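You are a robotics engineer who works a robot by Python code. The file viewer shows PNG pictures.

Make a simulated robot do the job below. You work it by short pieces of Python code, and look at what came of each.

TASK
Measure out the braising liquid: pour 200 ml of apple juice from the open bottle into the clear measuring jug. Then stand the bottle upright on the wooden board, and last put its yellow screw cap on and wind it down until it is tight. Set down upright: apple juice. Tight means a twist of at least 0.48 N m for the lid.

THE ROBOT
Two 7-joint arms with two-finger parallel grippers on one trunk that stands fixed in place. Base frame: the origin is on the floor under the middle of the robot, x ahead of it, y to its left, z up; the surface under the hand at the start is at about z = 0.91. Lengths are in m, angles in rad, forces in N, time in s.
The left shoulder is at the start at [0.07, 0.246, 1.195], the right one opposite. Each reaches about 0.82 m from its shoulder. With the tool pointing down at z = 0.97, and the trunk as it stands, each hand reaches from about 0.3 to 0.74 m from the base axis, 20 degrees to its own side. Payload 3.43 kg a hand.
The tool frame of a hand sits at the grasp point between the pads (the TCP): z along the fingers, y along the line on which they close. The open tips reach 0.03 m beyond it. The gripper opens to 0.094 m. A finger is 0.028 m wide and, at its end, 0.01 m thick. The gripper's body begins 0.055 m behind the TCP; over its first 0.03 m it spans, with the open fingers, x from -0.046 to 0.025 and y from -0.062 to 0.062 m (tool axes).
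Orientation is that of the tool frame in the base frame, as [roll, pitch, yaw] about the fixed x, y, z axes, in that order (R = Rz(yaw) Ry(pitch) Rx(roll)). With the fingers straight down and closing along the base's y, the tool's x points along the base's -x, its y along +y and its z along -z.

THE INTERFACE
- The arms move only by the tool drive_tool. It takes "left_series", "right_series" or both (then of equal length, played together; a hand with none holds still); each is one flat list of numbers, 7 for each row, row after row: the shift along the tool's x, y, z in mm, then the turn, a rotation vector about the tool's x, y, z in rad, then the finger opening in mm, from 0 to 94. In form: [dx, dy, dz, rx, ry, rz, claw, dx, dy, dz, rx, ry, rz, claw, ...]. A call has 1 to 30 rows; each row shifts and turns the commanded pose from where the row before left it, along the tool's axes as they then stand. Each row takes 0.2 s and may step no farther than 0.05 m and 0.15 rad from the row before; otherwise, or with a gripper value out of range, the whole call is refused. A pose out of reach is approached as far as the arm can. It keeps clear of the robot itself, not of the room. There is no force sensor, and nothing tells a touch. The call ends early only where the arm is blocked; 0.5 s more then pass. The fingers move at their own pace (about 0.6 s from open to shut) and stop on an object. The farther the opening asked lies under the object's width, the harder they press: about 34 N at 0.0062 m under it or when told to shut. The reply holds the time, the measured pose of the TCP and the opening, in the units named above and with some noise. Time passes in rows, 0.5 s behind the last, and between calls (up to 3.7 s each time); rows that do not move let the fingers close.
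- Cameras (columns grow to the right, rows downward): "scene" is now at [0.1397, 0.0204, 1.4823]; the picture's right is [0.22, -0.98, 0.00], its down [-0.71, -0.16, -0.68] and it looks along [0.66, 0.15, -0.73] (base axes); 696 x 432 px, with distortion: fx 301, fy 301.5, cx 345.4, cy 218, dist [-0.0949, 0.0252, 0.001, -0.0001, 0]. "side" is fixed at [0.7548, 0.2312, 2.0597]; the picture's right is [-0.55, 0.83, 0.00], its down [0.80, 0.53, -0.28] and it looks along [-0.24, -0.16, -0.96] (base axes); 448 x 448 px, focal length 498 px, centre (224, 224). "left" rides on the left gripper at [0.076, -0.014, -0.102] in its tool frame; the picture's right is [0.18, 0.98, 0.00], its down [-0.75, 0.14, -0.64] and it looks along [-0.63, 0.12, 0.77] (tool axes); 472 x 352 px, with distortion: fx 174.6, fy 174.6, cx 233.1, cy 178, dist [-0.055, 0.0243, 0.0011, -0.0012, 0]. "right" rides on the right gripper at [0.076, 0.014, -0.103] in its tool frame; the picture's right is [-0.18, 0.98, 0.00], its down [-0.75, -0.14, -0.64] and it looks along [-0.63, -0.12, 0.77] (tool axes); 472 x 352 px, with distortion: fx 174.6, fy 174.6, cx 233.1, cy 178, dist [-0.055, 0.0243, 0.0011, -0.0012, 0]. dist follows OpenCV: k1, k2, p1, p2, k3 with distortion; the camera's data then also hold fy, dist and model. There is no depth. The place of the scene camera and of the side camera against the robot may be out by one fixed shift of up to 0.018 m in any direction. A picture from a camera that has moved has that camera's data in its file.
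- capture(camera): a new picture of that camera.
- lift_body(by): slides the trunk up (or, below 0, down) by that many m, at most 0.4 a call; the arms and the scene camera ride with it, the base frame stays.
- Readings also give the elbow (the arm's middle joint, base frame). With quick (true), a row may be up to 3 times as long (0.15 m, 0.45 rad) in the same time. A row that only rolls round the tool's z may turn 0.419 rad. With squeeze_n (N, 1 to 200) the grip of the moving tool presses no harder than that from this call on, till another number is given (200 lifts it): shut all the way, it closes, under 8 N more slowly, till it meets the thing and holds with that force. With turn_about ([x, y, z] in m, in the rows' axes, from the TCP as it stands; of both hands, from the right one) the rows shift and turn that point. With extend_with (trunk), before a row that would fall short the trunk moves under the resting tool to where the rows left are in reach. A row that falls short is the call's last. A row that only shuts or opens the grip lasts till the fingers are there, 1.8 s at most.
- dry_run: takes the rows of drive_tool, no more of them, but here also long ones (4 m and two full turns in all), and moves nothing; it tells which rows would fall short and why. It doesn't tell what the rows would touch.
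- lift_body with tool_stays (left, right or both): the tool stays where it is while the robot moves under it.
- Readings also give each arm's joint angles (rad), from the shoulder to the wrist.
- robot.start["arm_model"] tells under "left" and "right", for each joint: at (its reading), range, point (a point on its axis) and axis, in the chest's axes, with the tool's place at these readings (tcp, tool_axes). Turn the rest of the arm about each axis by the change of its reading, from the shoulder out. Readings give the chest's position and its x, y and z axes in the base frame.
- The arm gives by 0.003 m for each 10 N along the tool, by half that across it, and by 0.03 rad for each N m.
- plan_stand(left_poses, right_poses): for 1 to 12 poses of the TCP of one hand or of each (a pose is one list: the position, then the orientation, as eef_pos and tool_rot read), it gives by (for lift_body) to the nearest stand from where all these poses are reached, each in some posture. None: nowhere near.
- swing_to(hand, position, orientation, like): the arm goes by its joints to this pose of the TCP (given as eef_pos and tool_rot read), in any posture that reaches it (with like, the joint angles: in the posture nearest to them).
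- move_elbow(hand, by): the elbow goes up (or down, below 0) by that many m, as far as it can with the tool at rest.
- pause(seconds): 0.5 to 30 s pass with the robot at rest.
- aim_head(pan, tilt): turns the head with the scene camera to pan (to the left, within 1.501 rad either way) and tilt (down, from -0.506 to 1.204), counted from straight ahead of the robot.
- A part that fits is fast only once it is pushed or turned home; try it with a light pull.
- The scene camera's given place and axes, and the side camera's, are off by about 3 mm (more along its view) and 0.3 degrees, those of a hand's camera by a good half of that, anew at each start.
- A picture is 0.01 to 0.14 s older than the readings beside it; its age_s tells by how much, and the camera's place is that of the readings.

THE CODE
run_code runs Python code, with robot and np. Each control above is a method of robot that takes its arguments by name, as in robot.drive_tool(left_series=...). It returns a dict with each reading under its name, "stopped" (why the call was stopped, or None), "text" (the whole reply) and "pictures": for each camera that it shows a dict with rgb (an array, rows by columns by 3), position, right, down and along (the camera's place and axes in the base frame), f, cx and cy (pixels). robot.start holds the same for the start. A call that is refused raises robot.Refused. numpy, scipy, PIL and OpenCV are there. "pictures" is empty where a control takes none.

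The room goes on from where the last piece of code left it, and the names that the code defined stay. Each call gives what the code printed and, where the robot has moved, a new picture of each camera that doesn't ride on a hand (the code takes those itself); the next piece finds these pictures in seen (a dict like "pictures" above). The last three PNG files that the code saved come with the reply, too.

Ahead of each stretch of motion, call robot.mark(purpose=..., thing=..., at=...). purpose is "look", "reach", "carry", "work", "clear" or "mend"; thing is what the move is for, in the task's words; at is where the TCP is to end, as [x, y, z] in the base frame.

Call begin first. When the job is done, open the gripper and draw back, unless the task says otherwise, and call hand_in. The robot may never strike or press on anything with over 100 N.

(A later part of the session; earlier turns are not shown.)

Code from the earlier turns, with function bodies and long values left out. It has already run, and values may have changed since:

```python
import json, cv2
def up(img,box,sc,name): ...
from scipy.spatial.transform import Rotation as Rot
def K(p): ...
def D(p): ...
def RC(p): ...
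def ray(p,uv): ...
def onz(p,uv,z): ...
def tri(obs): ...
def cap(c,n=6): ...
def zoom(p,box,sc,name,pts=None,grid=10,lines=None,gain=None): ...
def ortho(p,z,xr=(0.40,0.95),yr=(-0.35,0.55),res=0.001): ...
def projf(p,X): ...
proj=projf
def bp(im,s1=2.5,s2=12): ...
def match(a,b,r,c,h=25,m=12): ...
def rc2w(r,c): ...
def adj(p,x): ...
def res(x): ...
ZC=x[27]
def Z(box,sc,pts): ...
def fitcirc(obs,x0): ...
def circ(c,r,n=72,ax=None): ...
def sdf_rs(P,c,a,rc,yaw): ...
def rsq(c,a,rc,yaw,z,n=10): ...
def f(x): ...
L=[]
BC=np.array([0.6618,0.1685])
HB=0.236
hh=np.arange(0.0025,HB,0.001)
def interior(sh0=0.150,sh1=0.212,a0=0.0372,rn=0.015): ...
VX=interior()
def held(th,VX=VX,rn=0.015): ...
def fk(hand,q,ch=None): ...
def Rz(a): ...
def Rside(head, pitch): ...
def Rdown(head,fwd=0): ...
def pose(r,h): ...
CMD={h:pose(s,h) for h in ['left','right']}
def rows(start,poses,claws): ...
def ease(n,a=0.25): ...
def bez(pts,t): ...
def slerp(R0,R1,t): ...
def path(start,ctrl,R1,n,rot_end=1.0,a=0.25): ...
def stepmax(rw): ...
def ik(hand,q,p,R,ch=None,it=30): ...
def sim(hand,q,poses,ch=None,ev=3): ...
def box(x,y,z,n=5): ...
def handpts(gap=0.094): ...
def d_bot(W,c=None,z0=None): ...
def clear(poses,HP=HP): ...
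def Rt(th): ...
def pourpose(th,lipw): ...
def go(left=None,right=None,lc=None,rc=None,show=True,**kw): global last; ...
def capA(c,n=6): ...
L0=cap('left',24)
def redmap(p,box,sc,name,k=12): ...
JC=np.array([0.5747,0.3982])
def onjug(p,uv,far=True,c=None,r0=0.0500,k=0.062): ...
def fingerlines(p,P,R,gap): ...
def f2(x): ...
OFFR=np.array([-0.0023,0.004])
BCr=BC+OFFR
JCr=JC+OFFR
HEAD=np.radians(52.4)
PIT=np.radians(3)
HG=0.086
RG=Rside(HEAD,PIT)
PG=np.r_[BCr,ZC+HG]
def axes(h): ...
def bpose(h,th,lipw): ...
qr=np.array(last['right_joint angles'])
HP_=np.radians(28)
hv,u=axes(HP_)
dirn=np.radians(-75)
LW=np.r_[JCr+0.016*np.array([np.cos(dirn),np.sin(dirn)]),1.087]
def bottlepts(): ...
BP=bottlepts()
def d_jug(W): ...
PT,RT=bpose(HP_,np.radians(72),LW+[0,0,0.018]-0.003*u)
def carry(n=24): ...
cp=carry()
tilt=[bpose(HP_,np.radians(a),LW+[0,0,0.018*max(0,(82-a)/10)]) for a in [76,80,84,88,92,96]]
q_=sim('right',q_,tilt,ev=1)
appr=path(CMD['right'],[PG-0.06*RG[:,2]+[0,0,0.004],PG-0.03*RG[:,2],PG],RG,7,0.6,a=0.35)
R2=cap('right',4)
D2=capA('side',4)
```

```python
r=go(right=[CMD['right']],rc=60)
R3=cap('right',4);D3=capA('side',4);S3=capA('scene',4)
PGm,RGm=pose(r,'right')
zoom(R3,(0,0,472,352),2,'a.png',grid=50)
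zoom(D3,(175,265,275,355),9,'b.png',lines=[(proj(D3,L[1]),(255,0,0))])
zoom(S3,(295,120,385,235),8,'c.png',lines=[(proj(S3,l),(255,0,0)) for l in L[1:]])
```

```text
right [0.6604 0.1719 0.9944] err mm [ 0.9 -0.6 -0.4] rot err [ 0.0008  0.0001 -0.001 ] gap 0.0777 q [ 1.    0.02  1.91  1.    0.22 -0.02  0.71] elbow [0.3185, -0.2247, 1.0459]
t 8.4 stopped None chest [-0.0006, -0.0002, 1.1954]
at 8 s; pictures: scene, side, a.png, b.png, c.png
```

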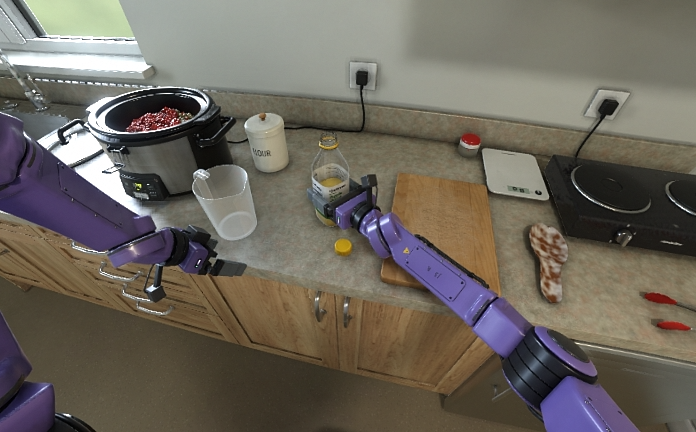

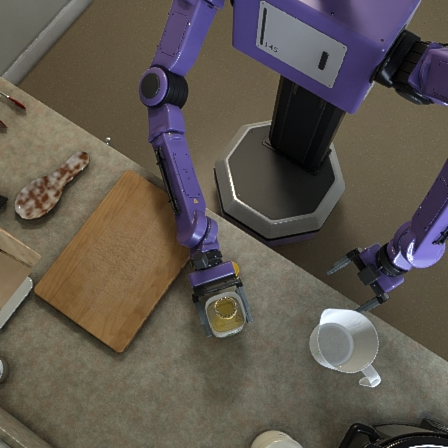

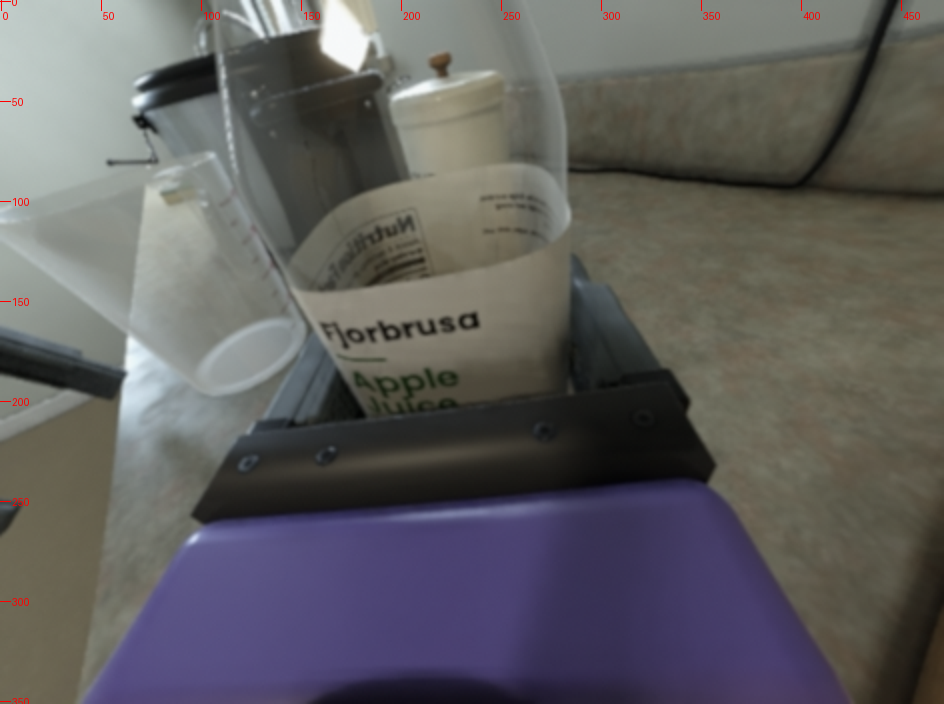

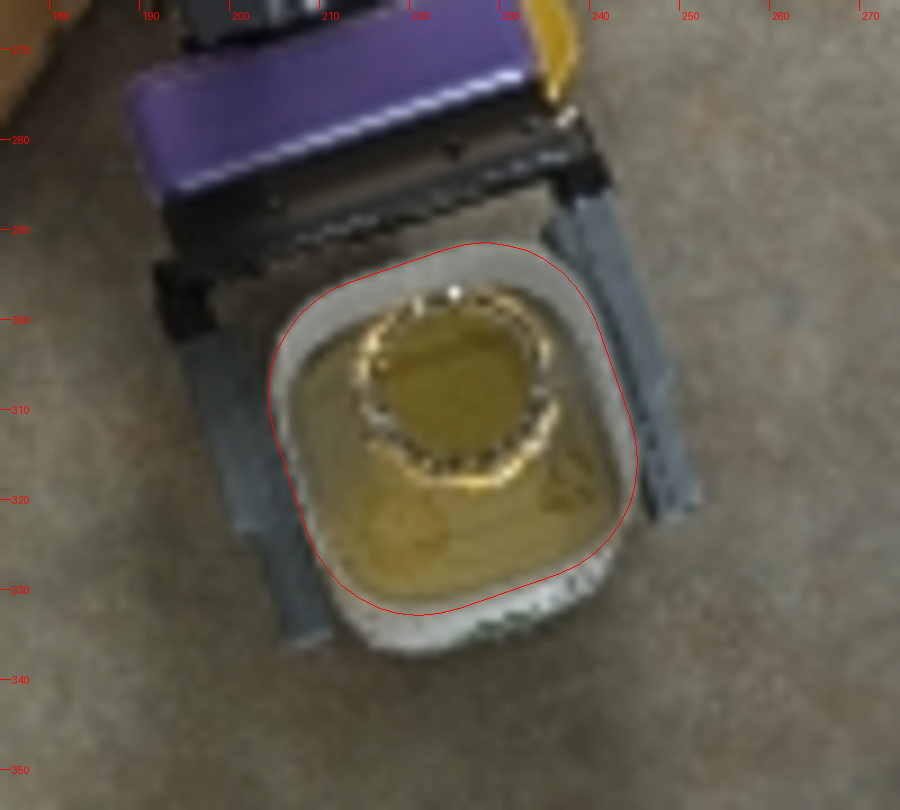

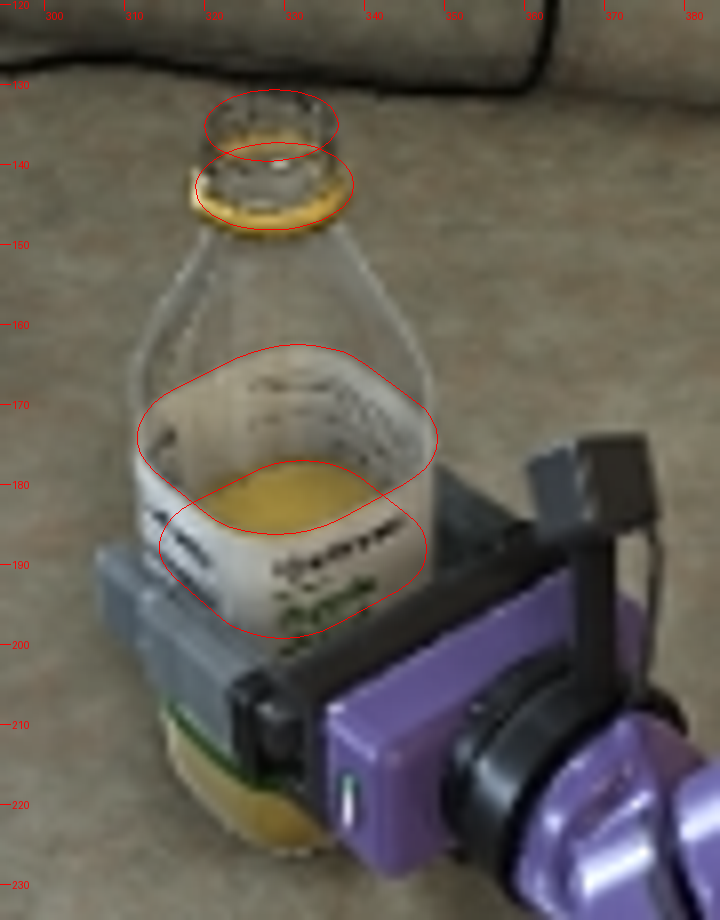

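```python
cp=carry(22)
print(robot.dry_run(right_series=rows(CMD['right'],cp,60))['text'],stepmax(rows(CMD['right'],cp,60)))
robot.mark(purpose='carry',thing='apple juice',at=PT.tolist())
r=go(right=cp)
R4=cap('right',2);D4=capA('side',3);S4=capA('scene',3)
def botlines(p,P,R,off=OFFR):
    out=[]
    for h,a in [(0.003,.037),(0.1355,.038),(0.2185,.0205),(HB,.017)]:
        W=rsq(np.zeros(2),a,min(a,.026),HEAD,h-HG)@RG@R.T+P-np.r_[off,0]
        out.append((proj(p,W),(255,0,0)))
    out.append((proj(p,circ([*JC,1.056],.059)),(0,255,0)))
    return out
zoom(D4,(220,250,400,400),6,'a.png',lines=botlines(D4,*pose(r,'right')))
zoom(S4,(180,120,380,260),6,'b.png',lines=botlines(S4,*pose(r,'right')))
zoom(R4,(0,0,472,352),2,'c.png',grid=50)
```

```text
every row is in reach (np.float64(9.6), np.float64(0.109))
right [0.6471 0.2535 1.0726] err mm [-0.1 -0.3 -1.3] rot err [0.0046 0.0003 0.002 ] gap 0.0778 q [ 1.11 -0.35  1.85  0.84 -0.78  0.8   0.06] elbow [0.3077, -0.1198, 1.0848]
t 13.7 stopped None chest [0.0005, 0.0002, 1.196]
at 14 s; pictures: scene, side, a.png, b.png, c.png
```

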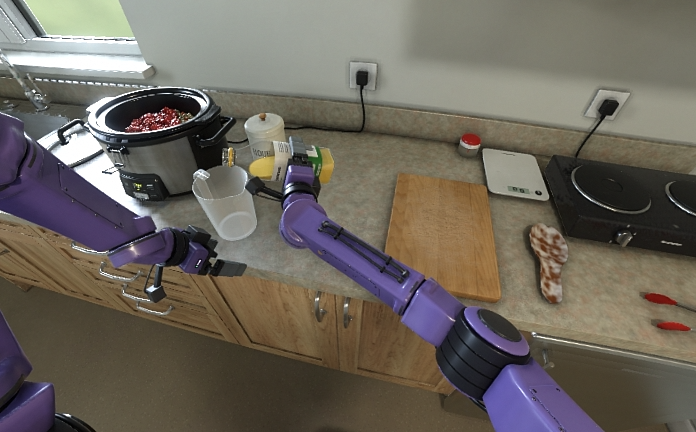

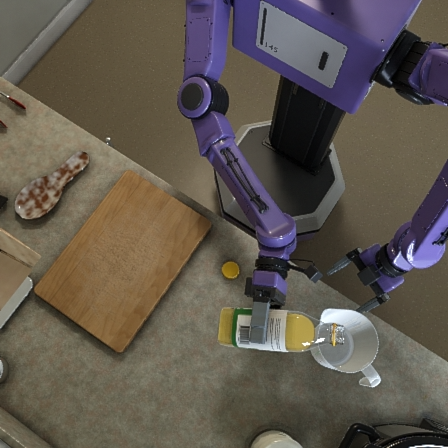

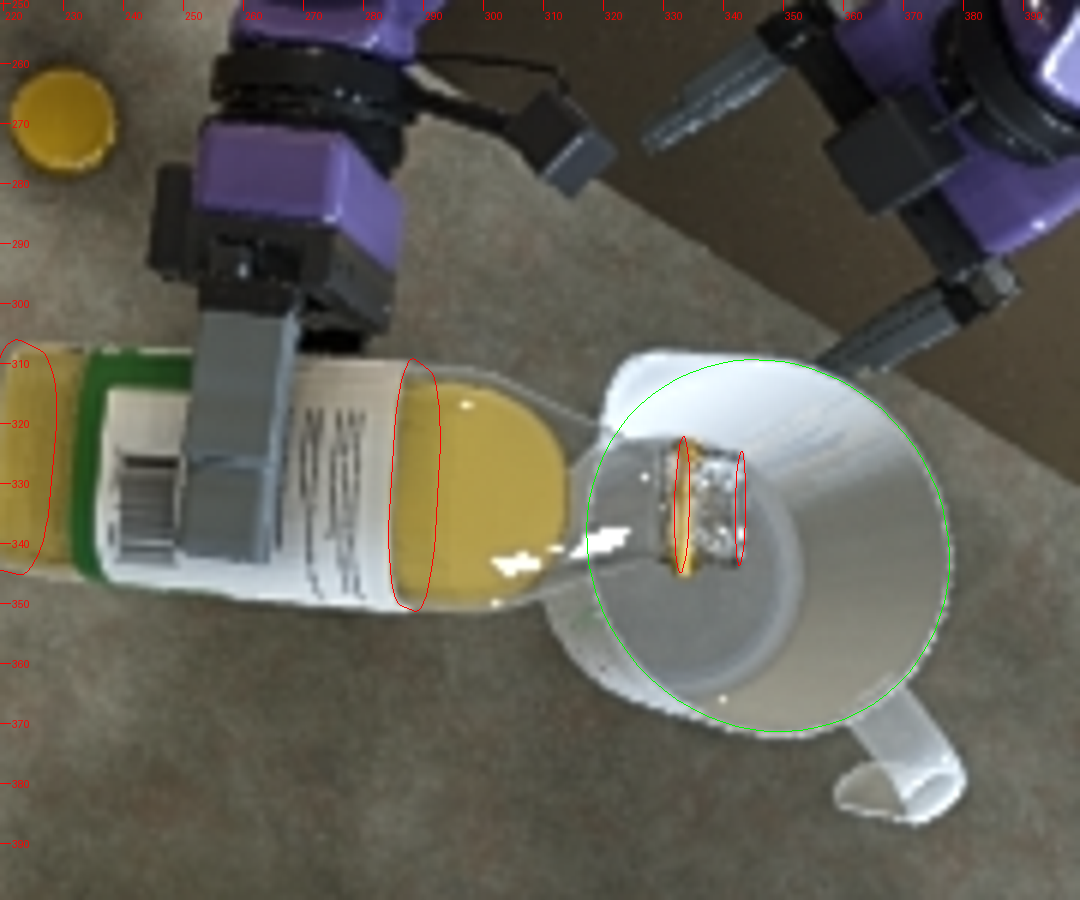

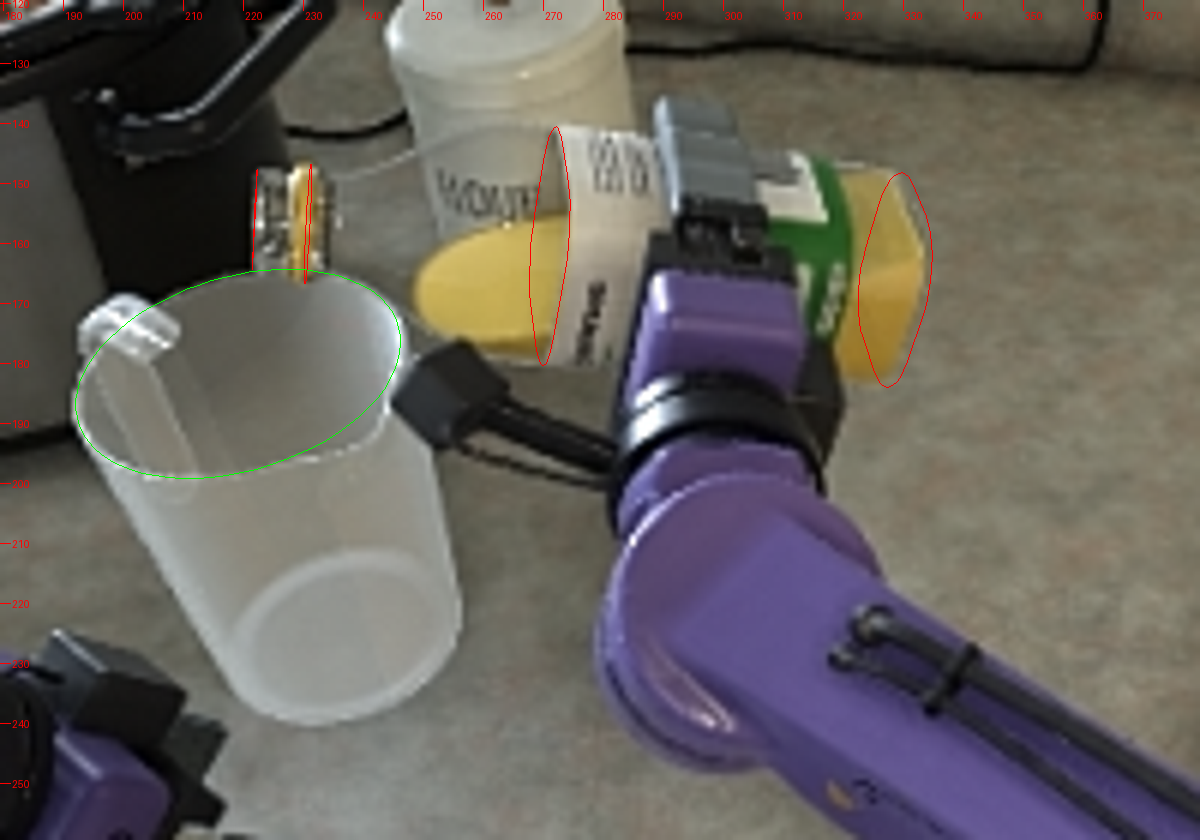

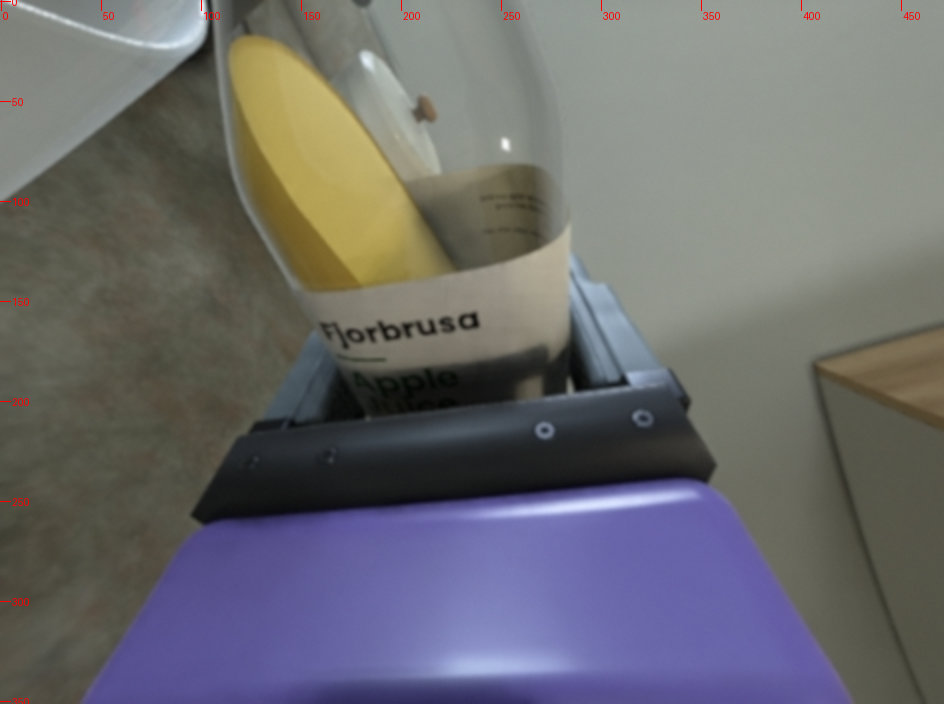

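```python
LE=cap('left',20); SE=capA('scene',8); DE=capA('side',6)
print(LE['position']-L0['position'],LE['along']-L0['along'])
def tiltm(r):
    p,R=pose(r,'right'); ax=R@RGm.T@[0,0,1]; return np.degrees(np.arccos(ax[2]))
th=np.radians(tiltm(r));print('tilt',tiltm(r))
def interior2(rb=0.040,sh0=0.150,sh1=0.212,rn=0.015):
    g=np.arange(-0.042,0.0421,0.001);U,V=np.meshgrid(g,g,indexing='ij');pts=[]
    for h in hh:
        t=np.clip((h-sh0)/(sh1-sh0),0,1); w=0.7*t+0.3*t*t*(3-2*t); a=rb+(rn-rb)*w
        m=U*U+V*V<=a*a; pts.append(np.c_[U[m],np.full(m.sum(),h)])
    return np.vstack(pts)
VX2=interior2()
for vx in (VX,VX2):
    V0=(vx[:,1]<1.0012-ZC).sum()/1000
    z=vx[:,1]*np.cos(th)-vx[:,0]*np.sin(th); zl=np.sort(z)[int(V0*1000)]
    print('V0',V0,'tip h',vx[z<zl,1].max(),'level below lip',HB*np.cos(th)-.015*np.sin(th)-zl,[(d,round(V0-held(np.radians(d),vx))) for d in range(81,93)])
tip=tri([(D4,(313.8,331.5)),(S4,(246.6,168.5))]);print(tip)
Pm,Rm=pose(r,'right'); tb=RG@Rm.T@(tip[0]+np.r_[OFFR,0]-Pm); print('tip h',tb[2]+HG,'radial',np.hypot(*tb[:2]))
print('level below lip',(Pm+Rm@RG.T@(np.array([0,0,HB-HG])+0.015*axes(HEAD)[1]))[2]-tip[0][2])
redmap(LE,(235,165,300,220),14,'a.png',k=14)
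```

```text
[ 0.0005  0.0003 -0.0004] [-0.0002 -0.0001 -0.0006]
tilt 71.79155759386629
V0 444.094 tip h 0.17650000000000002 level below lip 0.02999125079513474 [(81, -96), (82, -62), (83, -27), (84, 7), (85, 42), (86, 76), (87, 110), (88, 144), (89, 178), (90, 211), (91, 244), (92, 276)]
V0 451.53 tip h 0.1795 level below lip 0.02996630684244839 [(81, -100), (82, -64), (83, -28), (84, 8), (85, 45), (86, 81), (87, 117), (88, 153), (89, 188), (90, 222), (91, 255), (92, 287)]
(array([0.6   , 0.3348, 1.0804]), [array([1.4 , 0.11]), array([ 1.26, -0.05])])
tip h 0.18200607014665715 radial 0.023606896538791913
level below lip 0.024855412095291074
at 14 s; pictures: a.png
```

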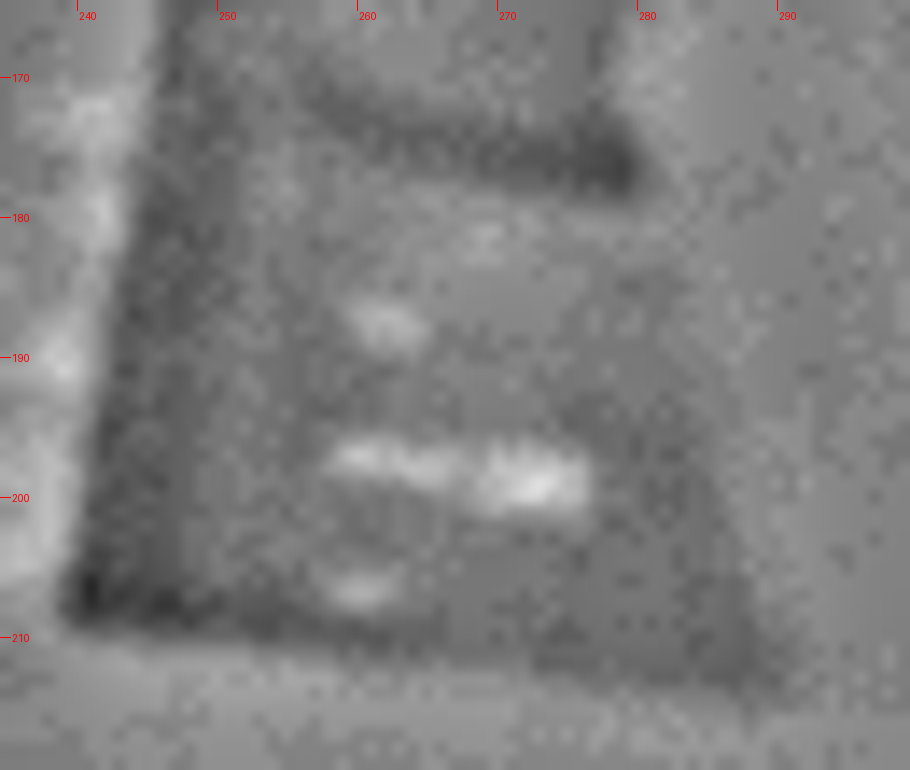

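```python
TH=72.0
def pp(a): 
    k=max(0,(82-a)/10); return bpose(HP_,np.radians(a),LW+k*(np.array([0,0,0.018])-0.003*u))
def tilt_to(angs,show=True):
    global TH
    r=go(right=[pp(a) for a in angs],show=show); TH=angs[-1]; return r
robot.mark(purpose='work',thing='apple juice',at=pp(89.5)[0].tolist())
r=tilt_to([73.2,75.2,77.4,79.4,81.0,82.3,83.3,84.1,84.7,85.2,85.5])
print('tilt',tiltm(r))
c1=robot.capture(camera='left');c2=robot.capture(camera='scene');c3=robot.capture(camera='left')
print(c1.get('time_s'),c2.get('time_s'),c3.get('time_s'),c3['text'][:200])
zoom(c3['pictures']['left'],(225,140,335,220),9,'a.png')
zoom(c2['pictures']['scene'],(180,120,340,250),7,'b.png')
```

```text
right [0.6461 0.2528 1.0914] err mm [-1.2 -0.8  0.2] rot err [ 0.0022 -0.0011  0.0009] gap 0.0778 q [ 1.18 -0.33  1.79  0.87 -0.7   0.84 -0.17] elbow [0.3183, -0.1266, 1.1006]
t 16.3 stopped None chest [0.0005, 0.0003, 1.196]
tilt 85.4473820467157
None None None taken
at 17 s; pictures: scene, side, a.png, b.png
```

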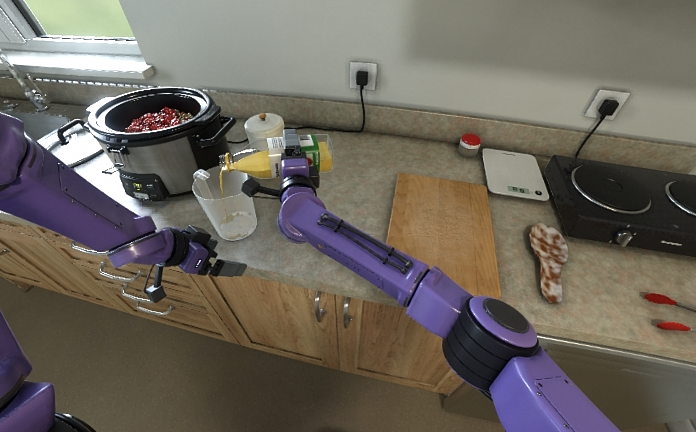

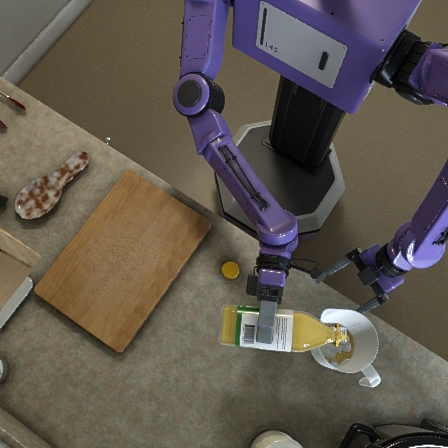

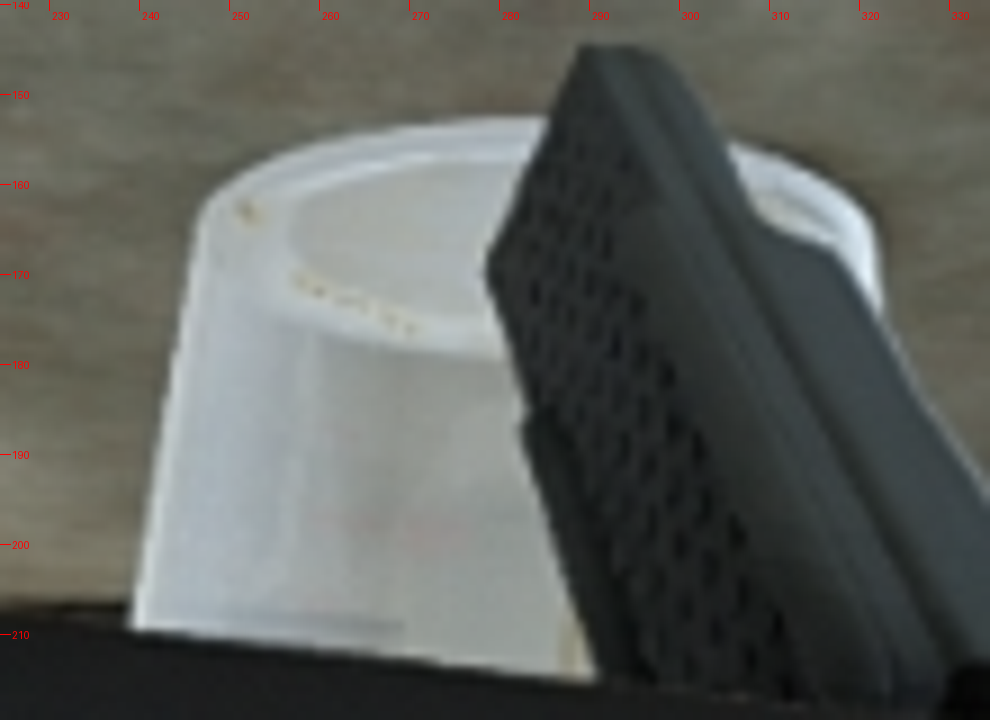

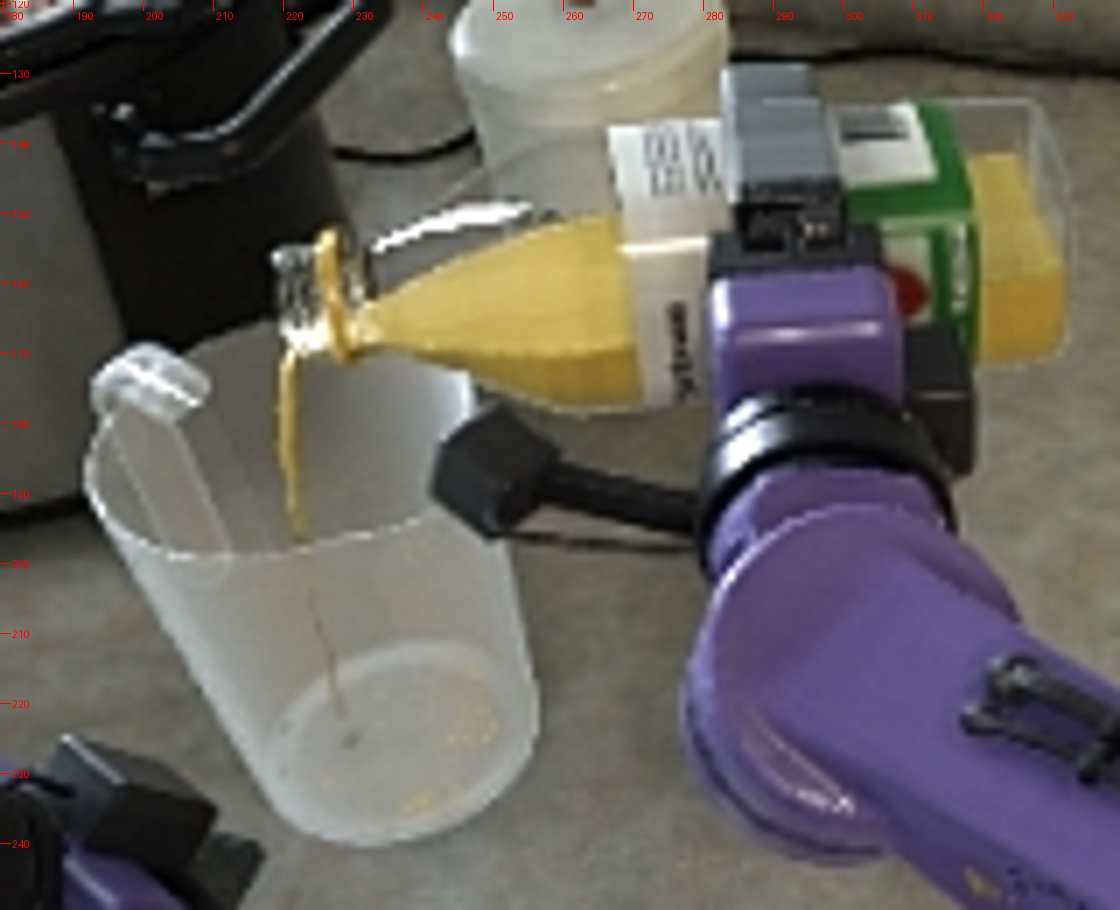

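```python
L1=cap('left',3);S5=capA('scene',2)
zoom(L1,(225,140,335,220),10,'a.png')
zoom(S5,(180,140,300,250),8,'b.png')
```

```text
at 22 s; pictures: a.png, b.png
```

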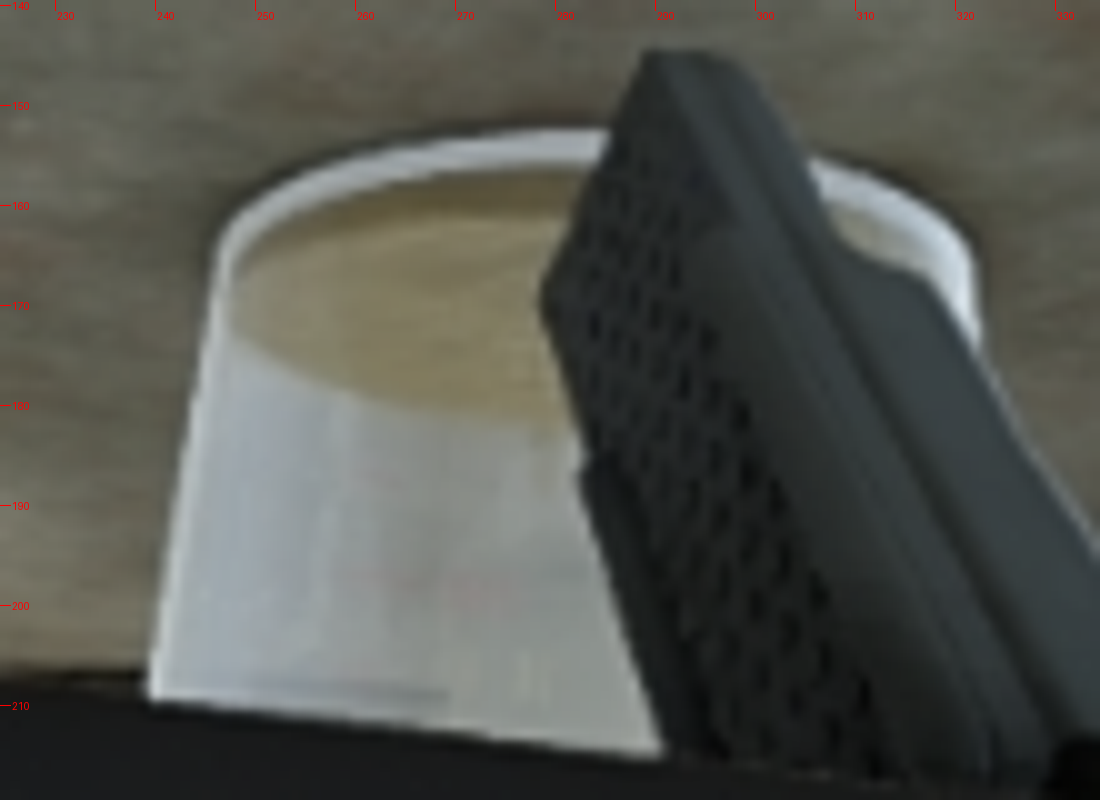

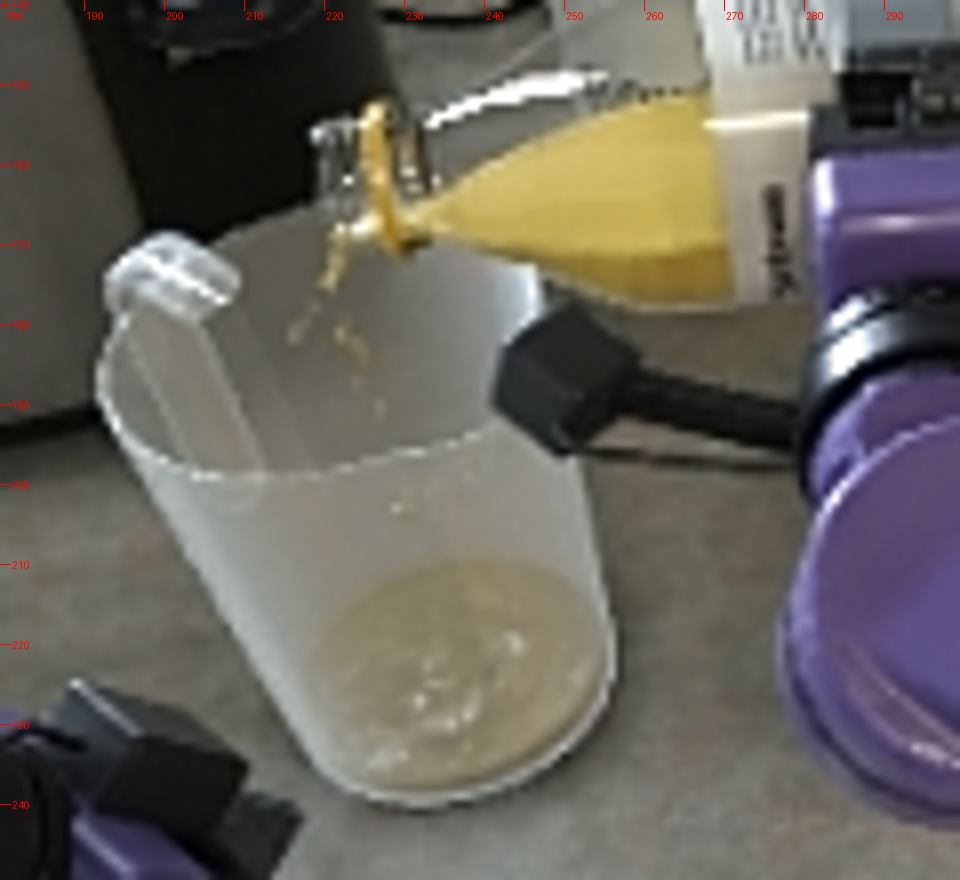

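```python
def yel(p):
    f=p['rgb'].astype(np.float32); return (f[...,0]-f[...,2])/(f.sum(2)/3+5)
def cross(col,r0,r1,rising):
    v=col[r0:r1]; 
    if rising: lo=np.min(v[:5]); hi=np.median(v[-3:])
    return v
def edges(p,cols=range(256,279)):
    y=yel(p); far=[];bot=[]
    for c in cols:
        v=y[150:208,c]; sm=np.convolve(v,[.25,.5,.25],'same'); d=np.diff(sm)
        i=np.argmin(d[20:-2])+20
        hi=np.median(v[i-5:i-2]); lo=np.median(v[i+4:i+7]); 
        w=np.clip((v[i-2:i+4]-lo)/(hi-lo),-.2,1.2); far.append((c,150+i-2.5+w.sum()))
        j=np.argmax(d[4:14])+4
        a,b,c_=d[j-1:j+2]; bot.append((c,150+j+.5+.5*(a-c_)/(a-2*b+c_)))
    return np.array(far),np.array(bot)
def hit(p,uv,far=True,c=None,r0=0.0487,k=0.062):
    c=JC if c is None else c
    d=ray(p,uv);o=np.array(p['position']); R0=r0+k*(o[2]-ZC); e=o[:2]-c
    a=d[:2]@d[:2]-(k*d[2])**2; b=2*(e@d[:2]-R0*k*d[2]); cc=e@e-R0*R0
    t=(-b+(1 if far else -1)*np.sqrt(max(b*b-4*a*cc,0)))/(2*a); return o+t*d
def markrows(p):
    f=p['rgb'].astype(np.float32); rg=f[...,0]-f[...,1]; rg=rg-cv2.GaussianBlur(rg,(0,0),5); out=[]
    for (c0,c1,r0,r1) in [(260,265,184,192),(259,268,193,202),(258,263,203,210)]:
        w=np.clip(rg[r0:r1,c0:c1]-0.7,0,None); yy,xx=np.mgrid[r0:r1,c0:c1]; out.append(((w*xx).sum()/w.sum(),(w*yy).sum()/w.sum()))
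    return out
for p in (L0,LE): print([ (np.round(m,2),round(hit(p,m,r0=.05)[2]-ZC,4)) for m in markrows(p)])
L1=cap('left',4)
fa,bo=edges(L1)
hf=np.array([hit(L1,q)[2]-ZC for q in fa]);hb=np.array([hit(L1,q,False)[2]-ZC for q in bo]);print(hf,hb,L1['position'])
zoom(L1,(235,145,325,215),12,'a.png',pts=np.vstack([fa,bo]))
```

```text
[(array([262.45, 186.94]), np.float64(0.0217)), (array([263.58, 197.17]), np.float64(0.0382)), (array([260.77, 206.3 ]), np.float64(0.0536))]
[(array([262.23, 187.45]), np.float64(0.0221)), (array([263.12, 197.55]), np.float64(0.0383)), (array([260.44, 206.63]), np.float64(0.0537))]
[0.0131 0.0131 0.0129 0.0128 0.0128 0.013  0.0129 0.0126 0.0123 0.0123 0.0122 0.0124 0.0124 0.012  0.0118 0.0118 0.0115 0.0113 0.0112 0.0114 0.0114
 0.0117 0.0115] [0.0057 0.0057 0.0057 0.0059 0.0059 0.0057 0.0058 0.0058 0.0057 0.0057 0.0058 0.0058 0.0058 0.0058 0.0058 0.0059 0.0059 0.0059 0.0059 0.0058 0.0057
 0.0057 0.0057] [0.3324 0.4053 0.9994]
at 26 s; pictures: a.png
```

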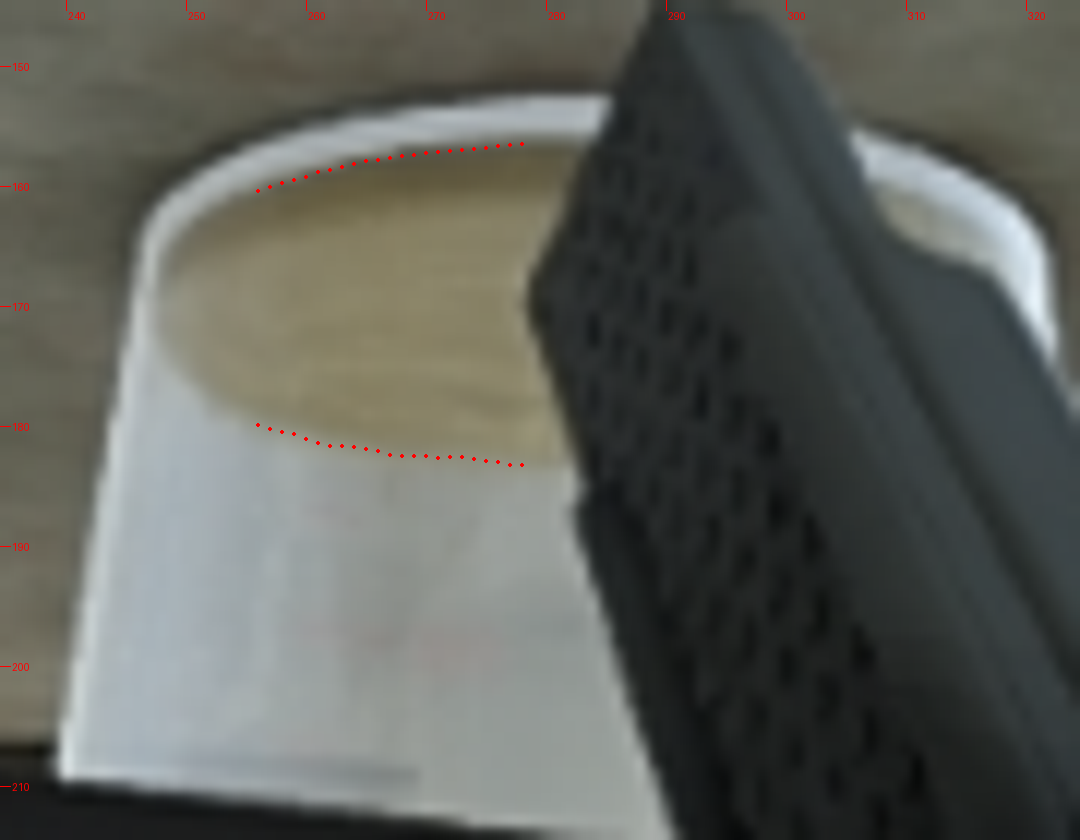

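```python
def vol(h):
    d=h-0.0057; return np.pi*(0.0487+0.031*d)**2*d*1e6
def level(p):
    fa,bo=edges(p,range(258,276)); hf=np.array([hit(p,q)[2]-ZC for q in fa]); hb=np.array([hit(p,q,False)[2]-ZC for q in bo])
    return np.median(hf)-np.median(hb)+0.0057
print(vol(0.022),vol(0.0383),vol(0.0315),'now',vol(level(cap('left',1))))
r=tilt_to(list(np.linspace(85.5,88.9,11)[1:]));print('tilt',tiltm(r),vol(level(cap('left',1))))
for i in range(3):
    r=robot.pause(seconds=0.8); p=cap('left',1); v=vol(level(p)); print(r['time_s'],round(tiltm(r),2),round(v,1))
    if v>192: r=tilt_to([87.5,85,82]);break
S5=capA('scene',1)
zoom(p,(235,145,325,215),10,'a.png',pts=np.vstack(edges(p)))
zoom(S5,(180,140,300,250),7,'b.png')
```

```text
123.98274432192822 253.08446210313883 198.5987300580775 now 48.57295086012894
right [0.6461 0.2535 1.0989] err mm [-1.  -0.6 -1.2] rot err [0.0002 0.0014 0.0009] gap 0.0778 q [ 1.21 -0.32  1.77  0.89 -0.67  0.86 -0.24] elbow [0.3239, -0.1277, 1.1074]
t 32.2 stopped None chest [0.0003, 0.0003, 1.196]
tilt 88.8805059615681 70.79574455350694
33.2 88.88 91.4
34.2 88.88 110.4
35.3 88.88 109.9
at 36 s; pictures: scene, side, a.png, b.png
```

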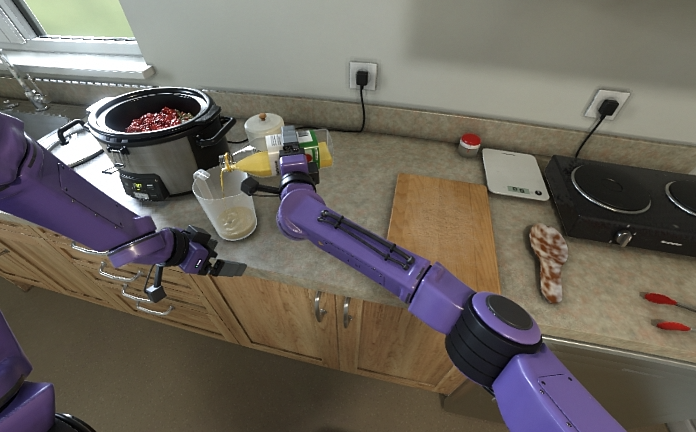

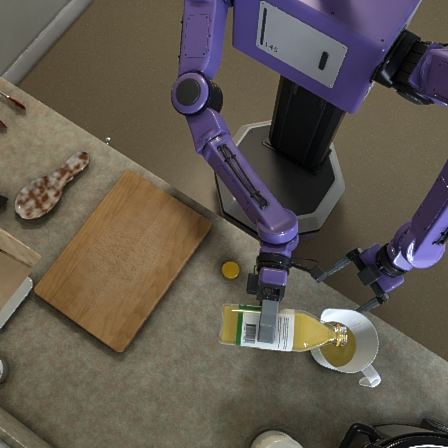

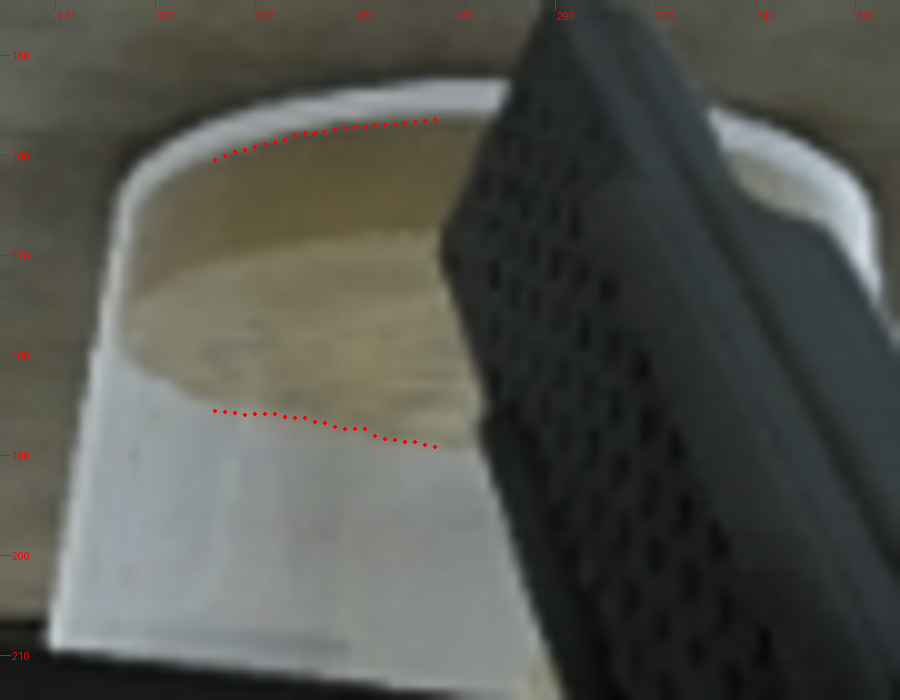

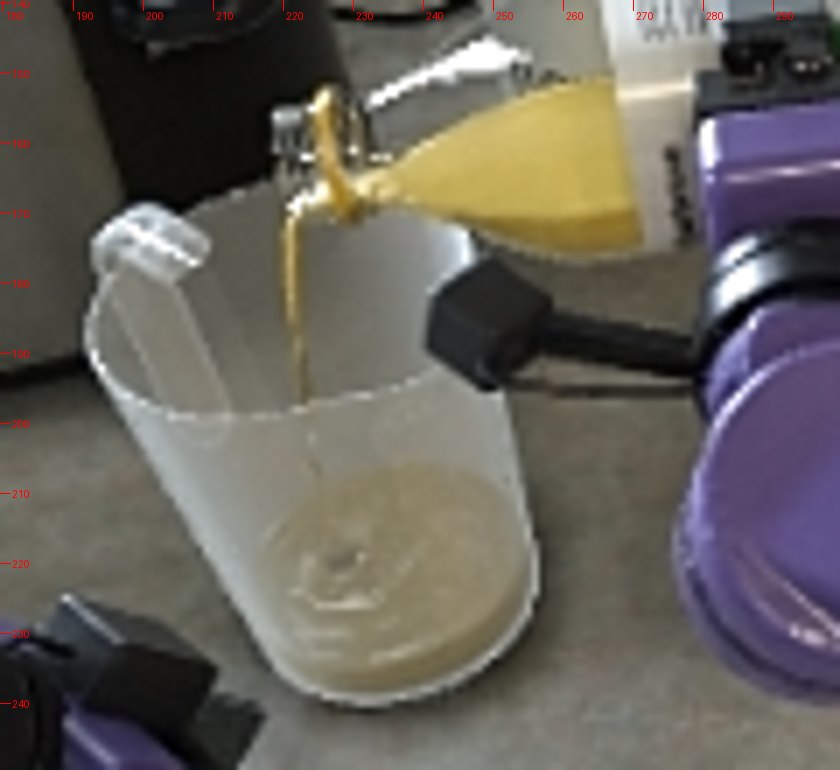

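```python
def level2(p):
    fa,bo=edges(p,range(258,277)); hf=np.median([hit(p,q)[2]-ZC for q in fa]); hb=np.median([hit(p,q,False)[2]-ZC for q in bo])
    g=p['rgb'][...,2].astype(np.float32)+0.5*p['rgb'][...,1]
    hs=np.arange(max(hf-0.004,0.009),hf+0.004,0.0001); an=np.radians(np.arange(176,212,1.5)); sc=[]
    for h in hs:
        W=np.c_[JC+(0.0487+0.062*h)*np.c_[np.cos(an),np.sin(an)],np.full(len(an),ZC+h)]; uv=proj(p,W).astype(np.float32)
        uv=uv[(uv[:,0]<276)&(uv[:,0]>254)]
        f=lambda dv: cv2.remap(g,uv[None,:,0].copy(),(uv[None,:,1]+dv).astype(np.float32),cv2.INTER_CUBIC).mean()
        sc.append(f(0.9)-f(-0.9))
    hn=hs[int(np.argmax(sc))]
    return vol(hf-hb+.0057),vol(hn-hb+.0057)
print('check',level2(L1),level2(p))
HIST=[]
def read(r):
    p=cap('left',1); a,b=level2(p); HIST.append((r['time_s'],tiltm(r),a,b)); print(np.round(HIST[-1],2)); return (a+b)/2,p
v0=np.mean(level2(cap('left',1)));print('v0',v0)
r=tilt_to([89.2,89.5,89.8,90.1]); v,p=read(r)
for i in range(12):
    if len(HIST)>=3:
        H=np.array(HIST[-4:]); k,b=np.polyfit(H[:,0]-H[-1,0],H[:,2:].mean(1),1)
    else: k,b=8,v
    if b+max(k,0)*1.0>=197:
        r=tilt_to([89,87,84.5,82]); print('tipped back',b,k); break
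    if len(HIST)>=5 and k<2.5: print('slow',b,k); break
    r=robot.pause(seconds=0.5); v,p=read(r)
p=cap('left',1);print(level2(p))
zoom(p,(235,145,325,215),10,'a.png',pts=np.vstack(edges(p)))
```

```text
check (np.float64(48.604156973488905), np.float64(43.34715529168219)) (np.float64(110.12479490679327), np.float64(109.35208289955953))
Traceback (most recent call last):
  File "code27", line 17, in <module>
    v0=np.mean(level2(cap('left',1)));print('v0',v0)
               ~~~~~~^^^^^^^^^^^^^^^
  File "code27", line 11, in level2
    hn=hs[int(np.argmax(sc))]
              ~~~~~~~~~^^^^
ValueError: attempt to get argmax of an empty sequence
at 39 s; pictures: none, as the robot has not moved
```

```python
p=cap('left',1);S5=capA('scene',1)
zoom(p,(235,145,325,215),10,'a.png',pts=np.vstack(edges(p)))
zoom(S5,(180,140,300,250),7,'b.png')
print(yel(p)[150:208,268].round(2))
```

```text
[ 0.21  0.2   0.17  0.02 -0.05 -0.06 -0.04  0.07  0.27  0.35  0.39  0.39  0.41  0.43  0.44  0.45  0.44  0.45  0.45  0.47  0.47  0.46  0.39  0.29
  0.25  0.24  0.23  0.23  0.24  0.26  0.27  0.29  0.29  0.29  0.28  0.25  0.25  0.24  0.23  0.23  0.17  0.12  0.14  0.17  0.16  0.09  0.04  0.02
  0.02  0.02  0.01  0.01  0.01  0.    0.01  0.01  0.01  0.  ]
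at 43 s; pictures: a.png, b.png
```

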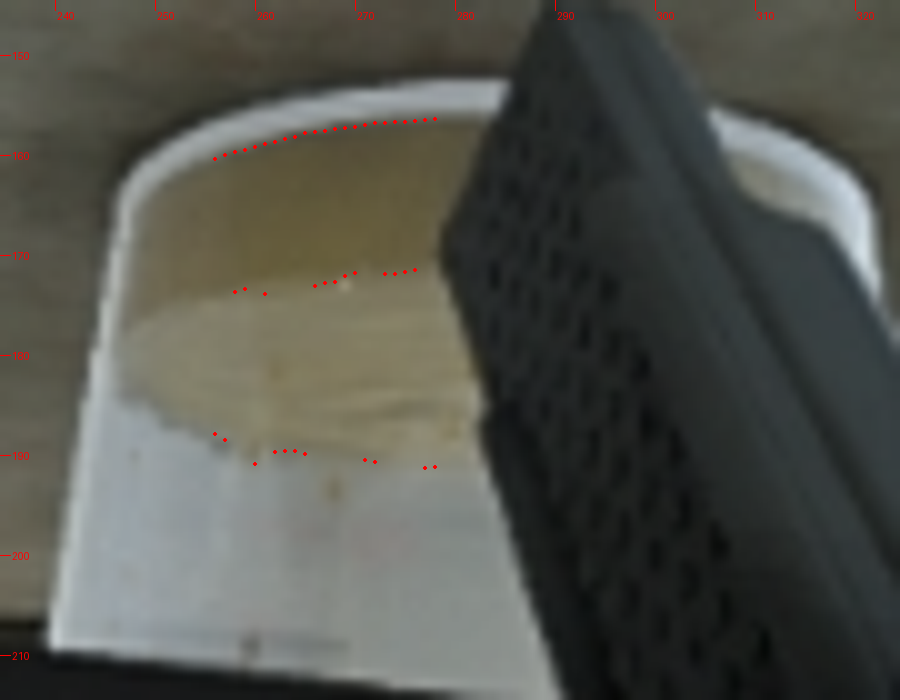

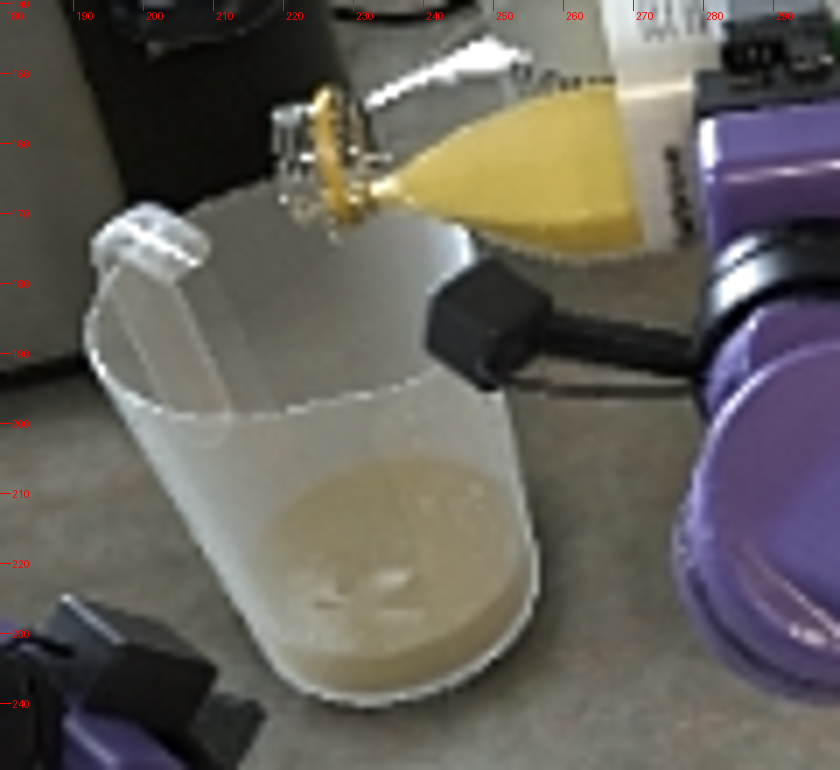

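```python
def edges(p,cols=range(256,279)):
    y=yel(p); far=[];bot=[]
    for c in cols:
        v=y[150:208,c]; sm=np.convolve(v,[.25,.5,.25],'same'); d=np.diff(sm)
        i=np.argmin(d[33:50])+33
        hi=np.median(v[i-5:i-2]); lo=np.median(v[i+4:i+7]); 
        w=np.clip((v[i-2:i+4]-lo)/max(hi-lo,.05),-.2,1.2); far.append((c,150+i-2.5+w.sum()))
        j=np.argmax(d[4:14])+4
        a,b,c_=d[j-1:j+2]; bot.append((c,150+j+.5+.5*(a-c_)/(a-2*b+c_)))
    return np.array(far),np.array(bot)
print('prev',level2(p))
v0=level2(cap('left',2));print('v0',v0)
assert 125<np.mean(v0)<170
top=88.9+(200-np.mean(v0))/29+0.35; print('top',top)
r=tilt_to(list(np.linspace(88.9,top,6)[1:]))
try:
    v,p=read(r)
    for i in range(14):
        if len(HIST)>=3:
            H=np.array(HIST[-4:]); k,b=np.polyfit(H[:,0]-H[-1,0],H[:,2:].mean(1),1)
        else: k,b=8,v
        if b+np.clip(k,0,12)*0.9>=198:
            r=tilt_to([top-1.2,top-3.2,top-5.7,82.5]); print('tipped back',b,k); break
        if len(HIST)>=8 and k<1.0: print('slow',b,k); break
        r=robot.pause(seconds=0.5); v,p=read(r)
except Exception as e:
    print(e); r=tilt_to([top-1.2,top-3.2,top-5.7,82.5])
p=cap('left',1);print(level2(p))
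zoom(p,(235,145,325,215),10,'a.png',pts=np.vstack(edges(p)))
```

```text
prev (np.float64(152.50905118322717), np.float64(147.0305967467601))
v0 (np.float64(149.83422861260266), np.float64(151.39992018775678))
top 90.95285950344208
right [0.6465 0.2541 1.1054] err mm [-0.3 -0.5 -0.1] rot err [ 0.0036 -0.0015  0.0029] gap 0.0777 q [ 1.23 -0.33  1.76  0.89 -0.65  0.86 -0.27] elbow [0.3212, -0.1258, 1.1113]
t 49.1 stopped None chest [0.0002, 0.0002, 1.196]
[ 49.1   90.84 153.69 161.53]
[ 49.8   90.96 167.25 173.55]
[ 50.7   90.96 183.02 157.03]
[ 51.4   90.96 185.3  180.56]
[ 52.3   90.96 213.13 184.52]
right [0.6478 0.2529 1.0836] err mm [ 0.5 -0.7  0.3] rot err [0.0015 0.0021 0.0015] gap 0.0777 q [ 1.16 -0.34  1.8   0.87 -0.73  0.83 -0.12] elbow [0.311, -0.1214, 1.0941]
t 53.8 stopped None chest [0.0002, 0.0002, 1.1955]
tipped back 195.40266853131124 11.88488629900472
(np.float64(196.76332602179852), np.float64(203.1230550350704))
at 54 s; pictures: scene, side, a.png
```

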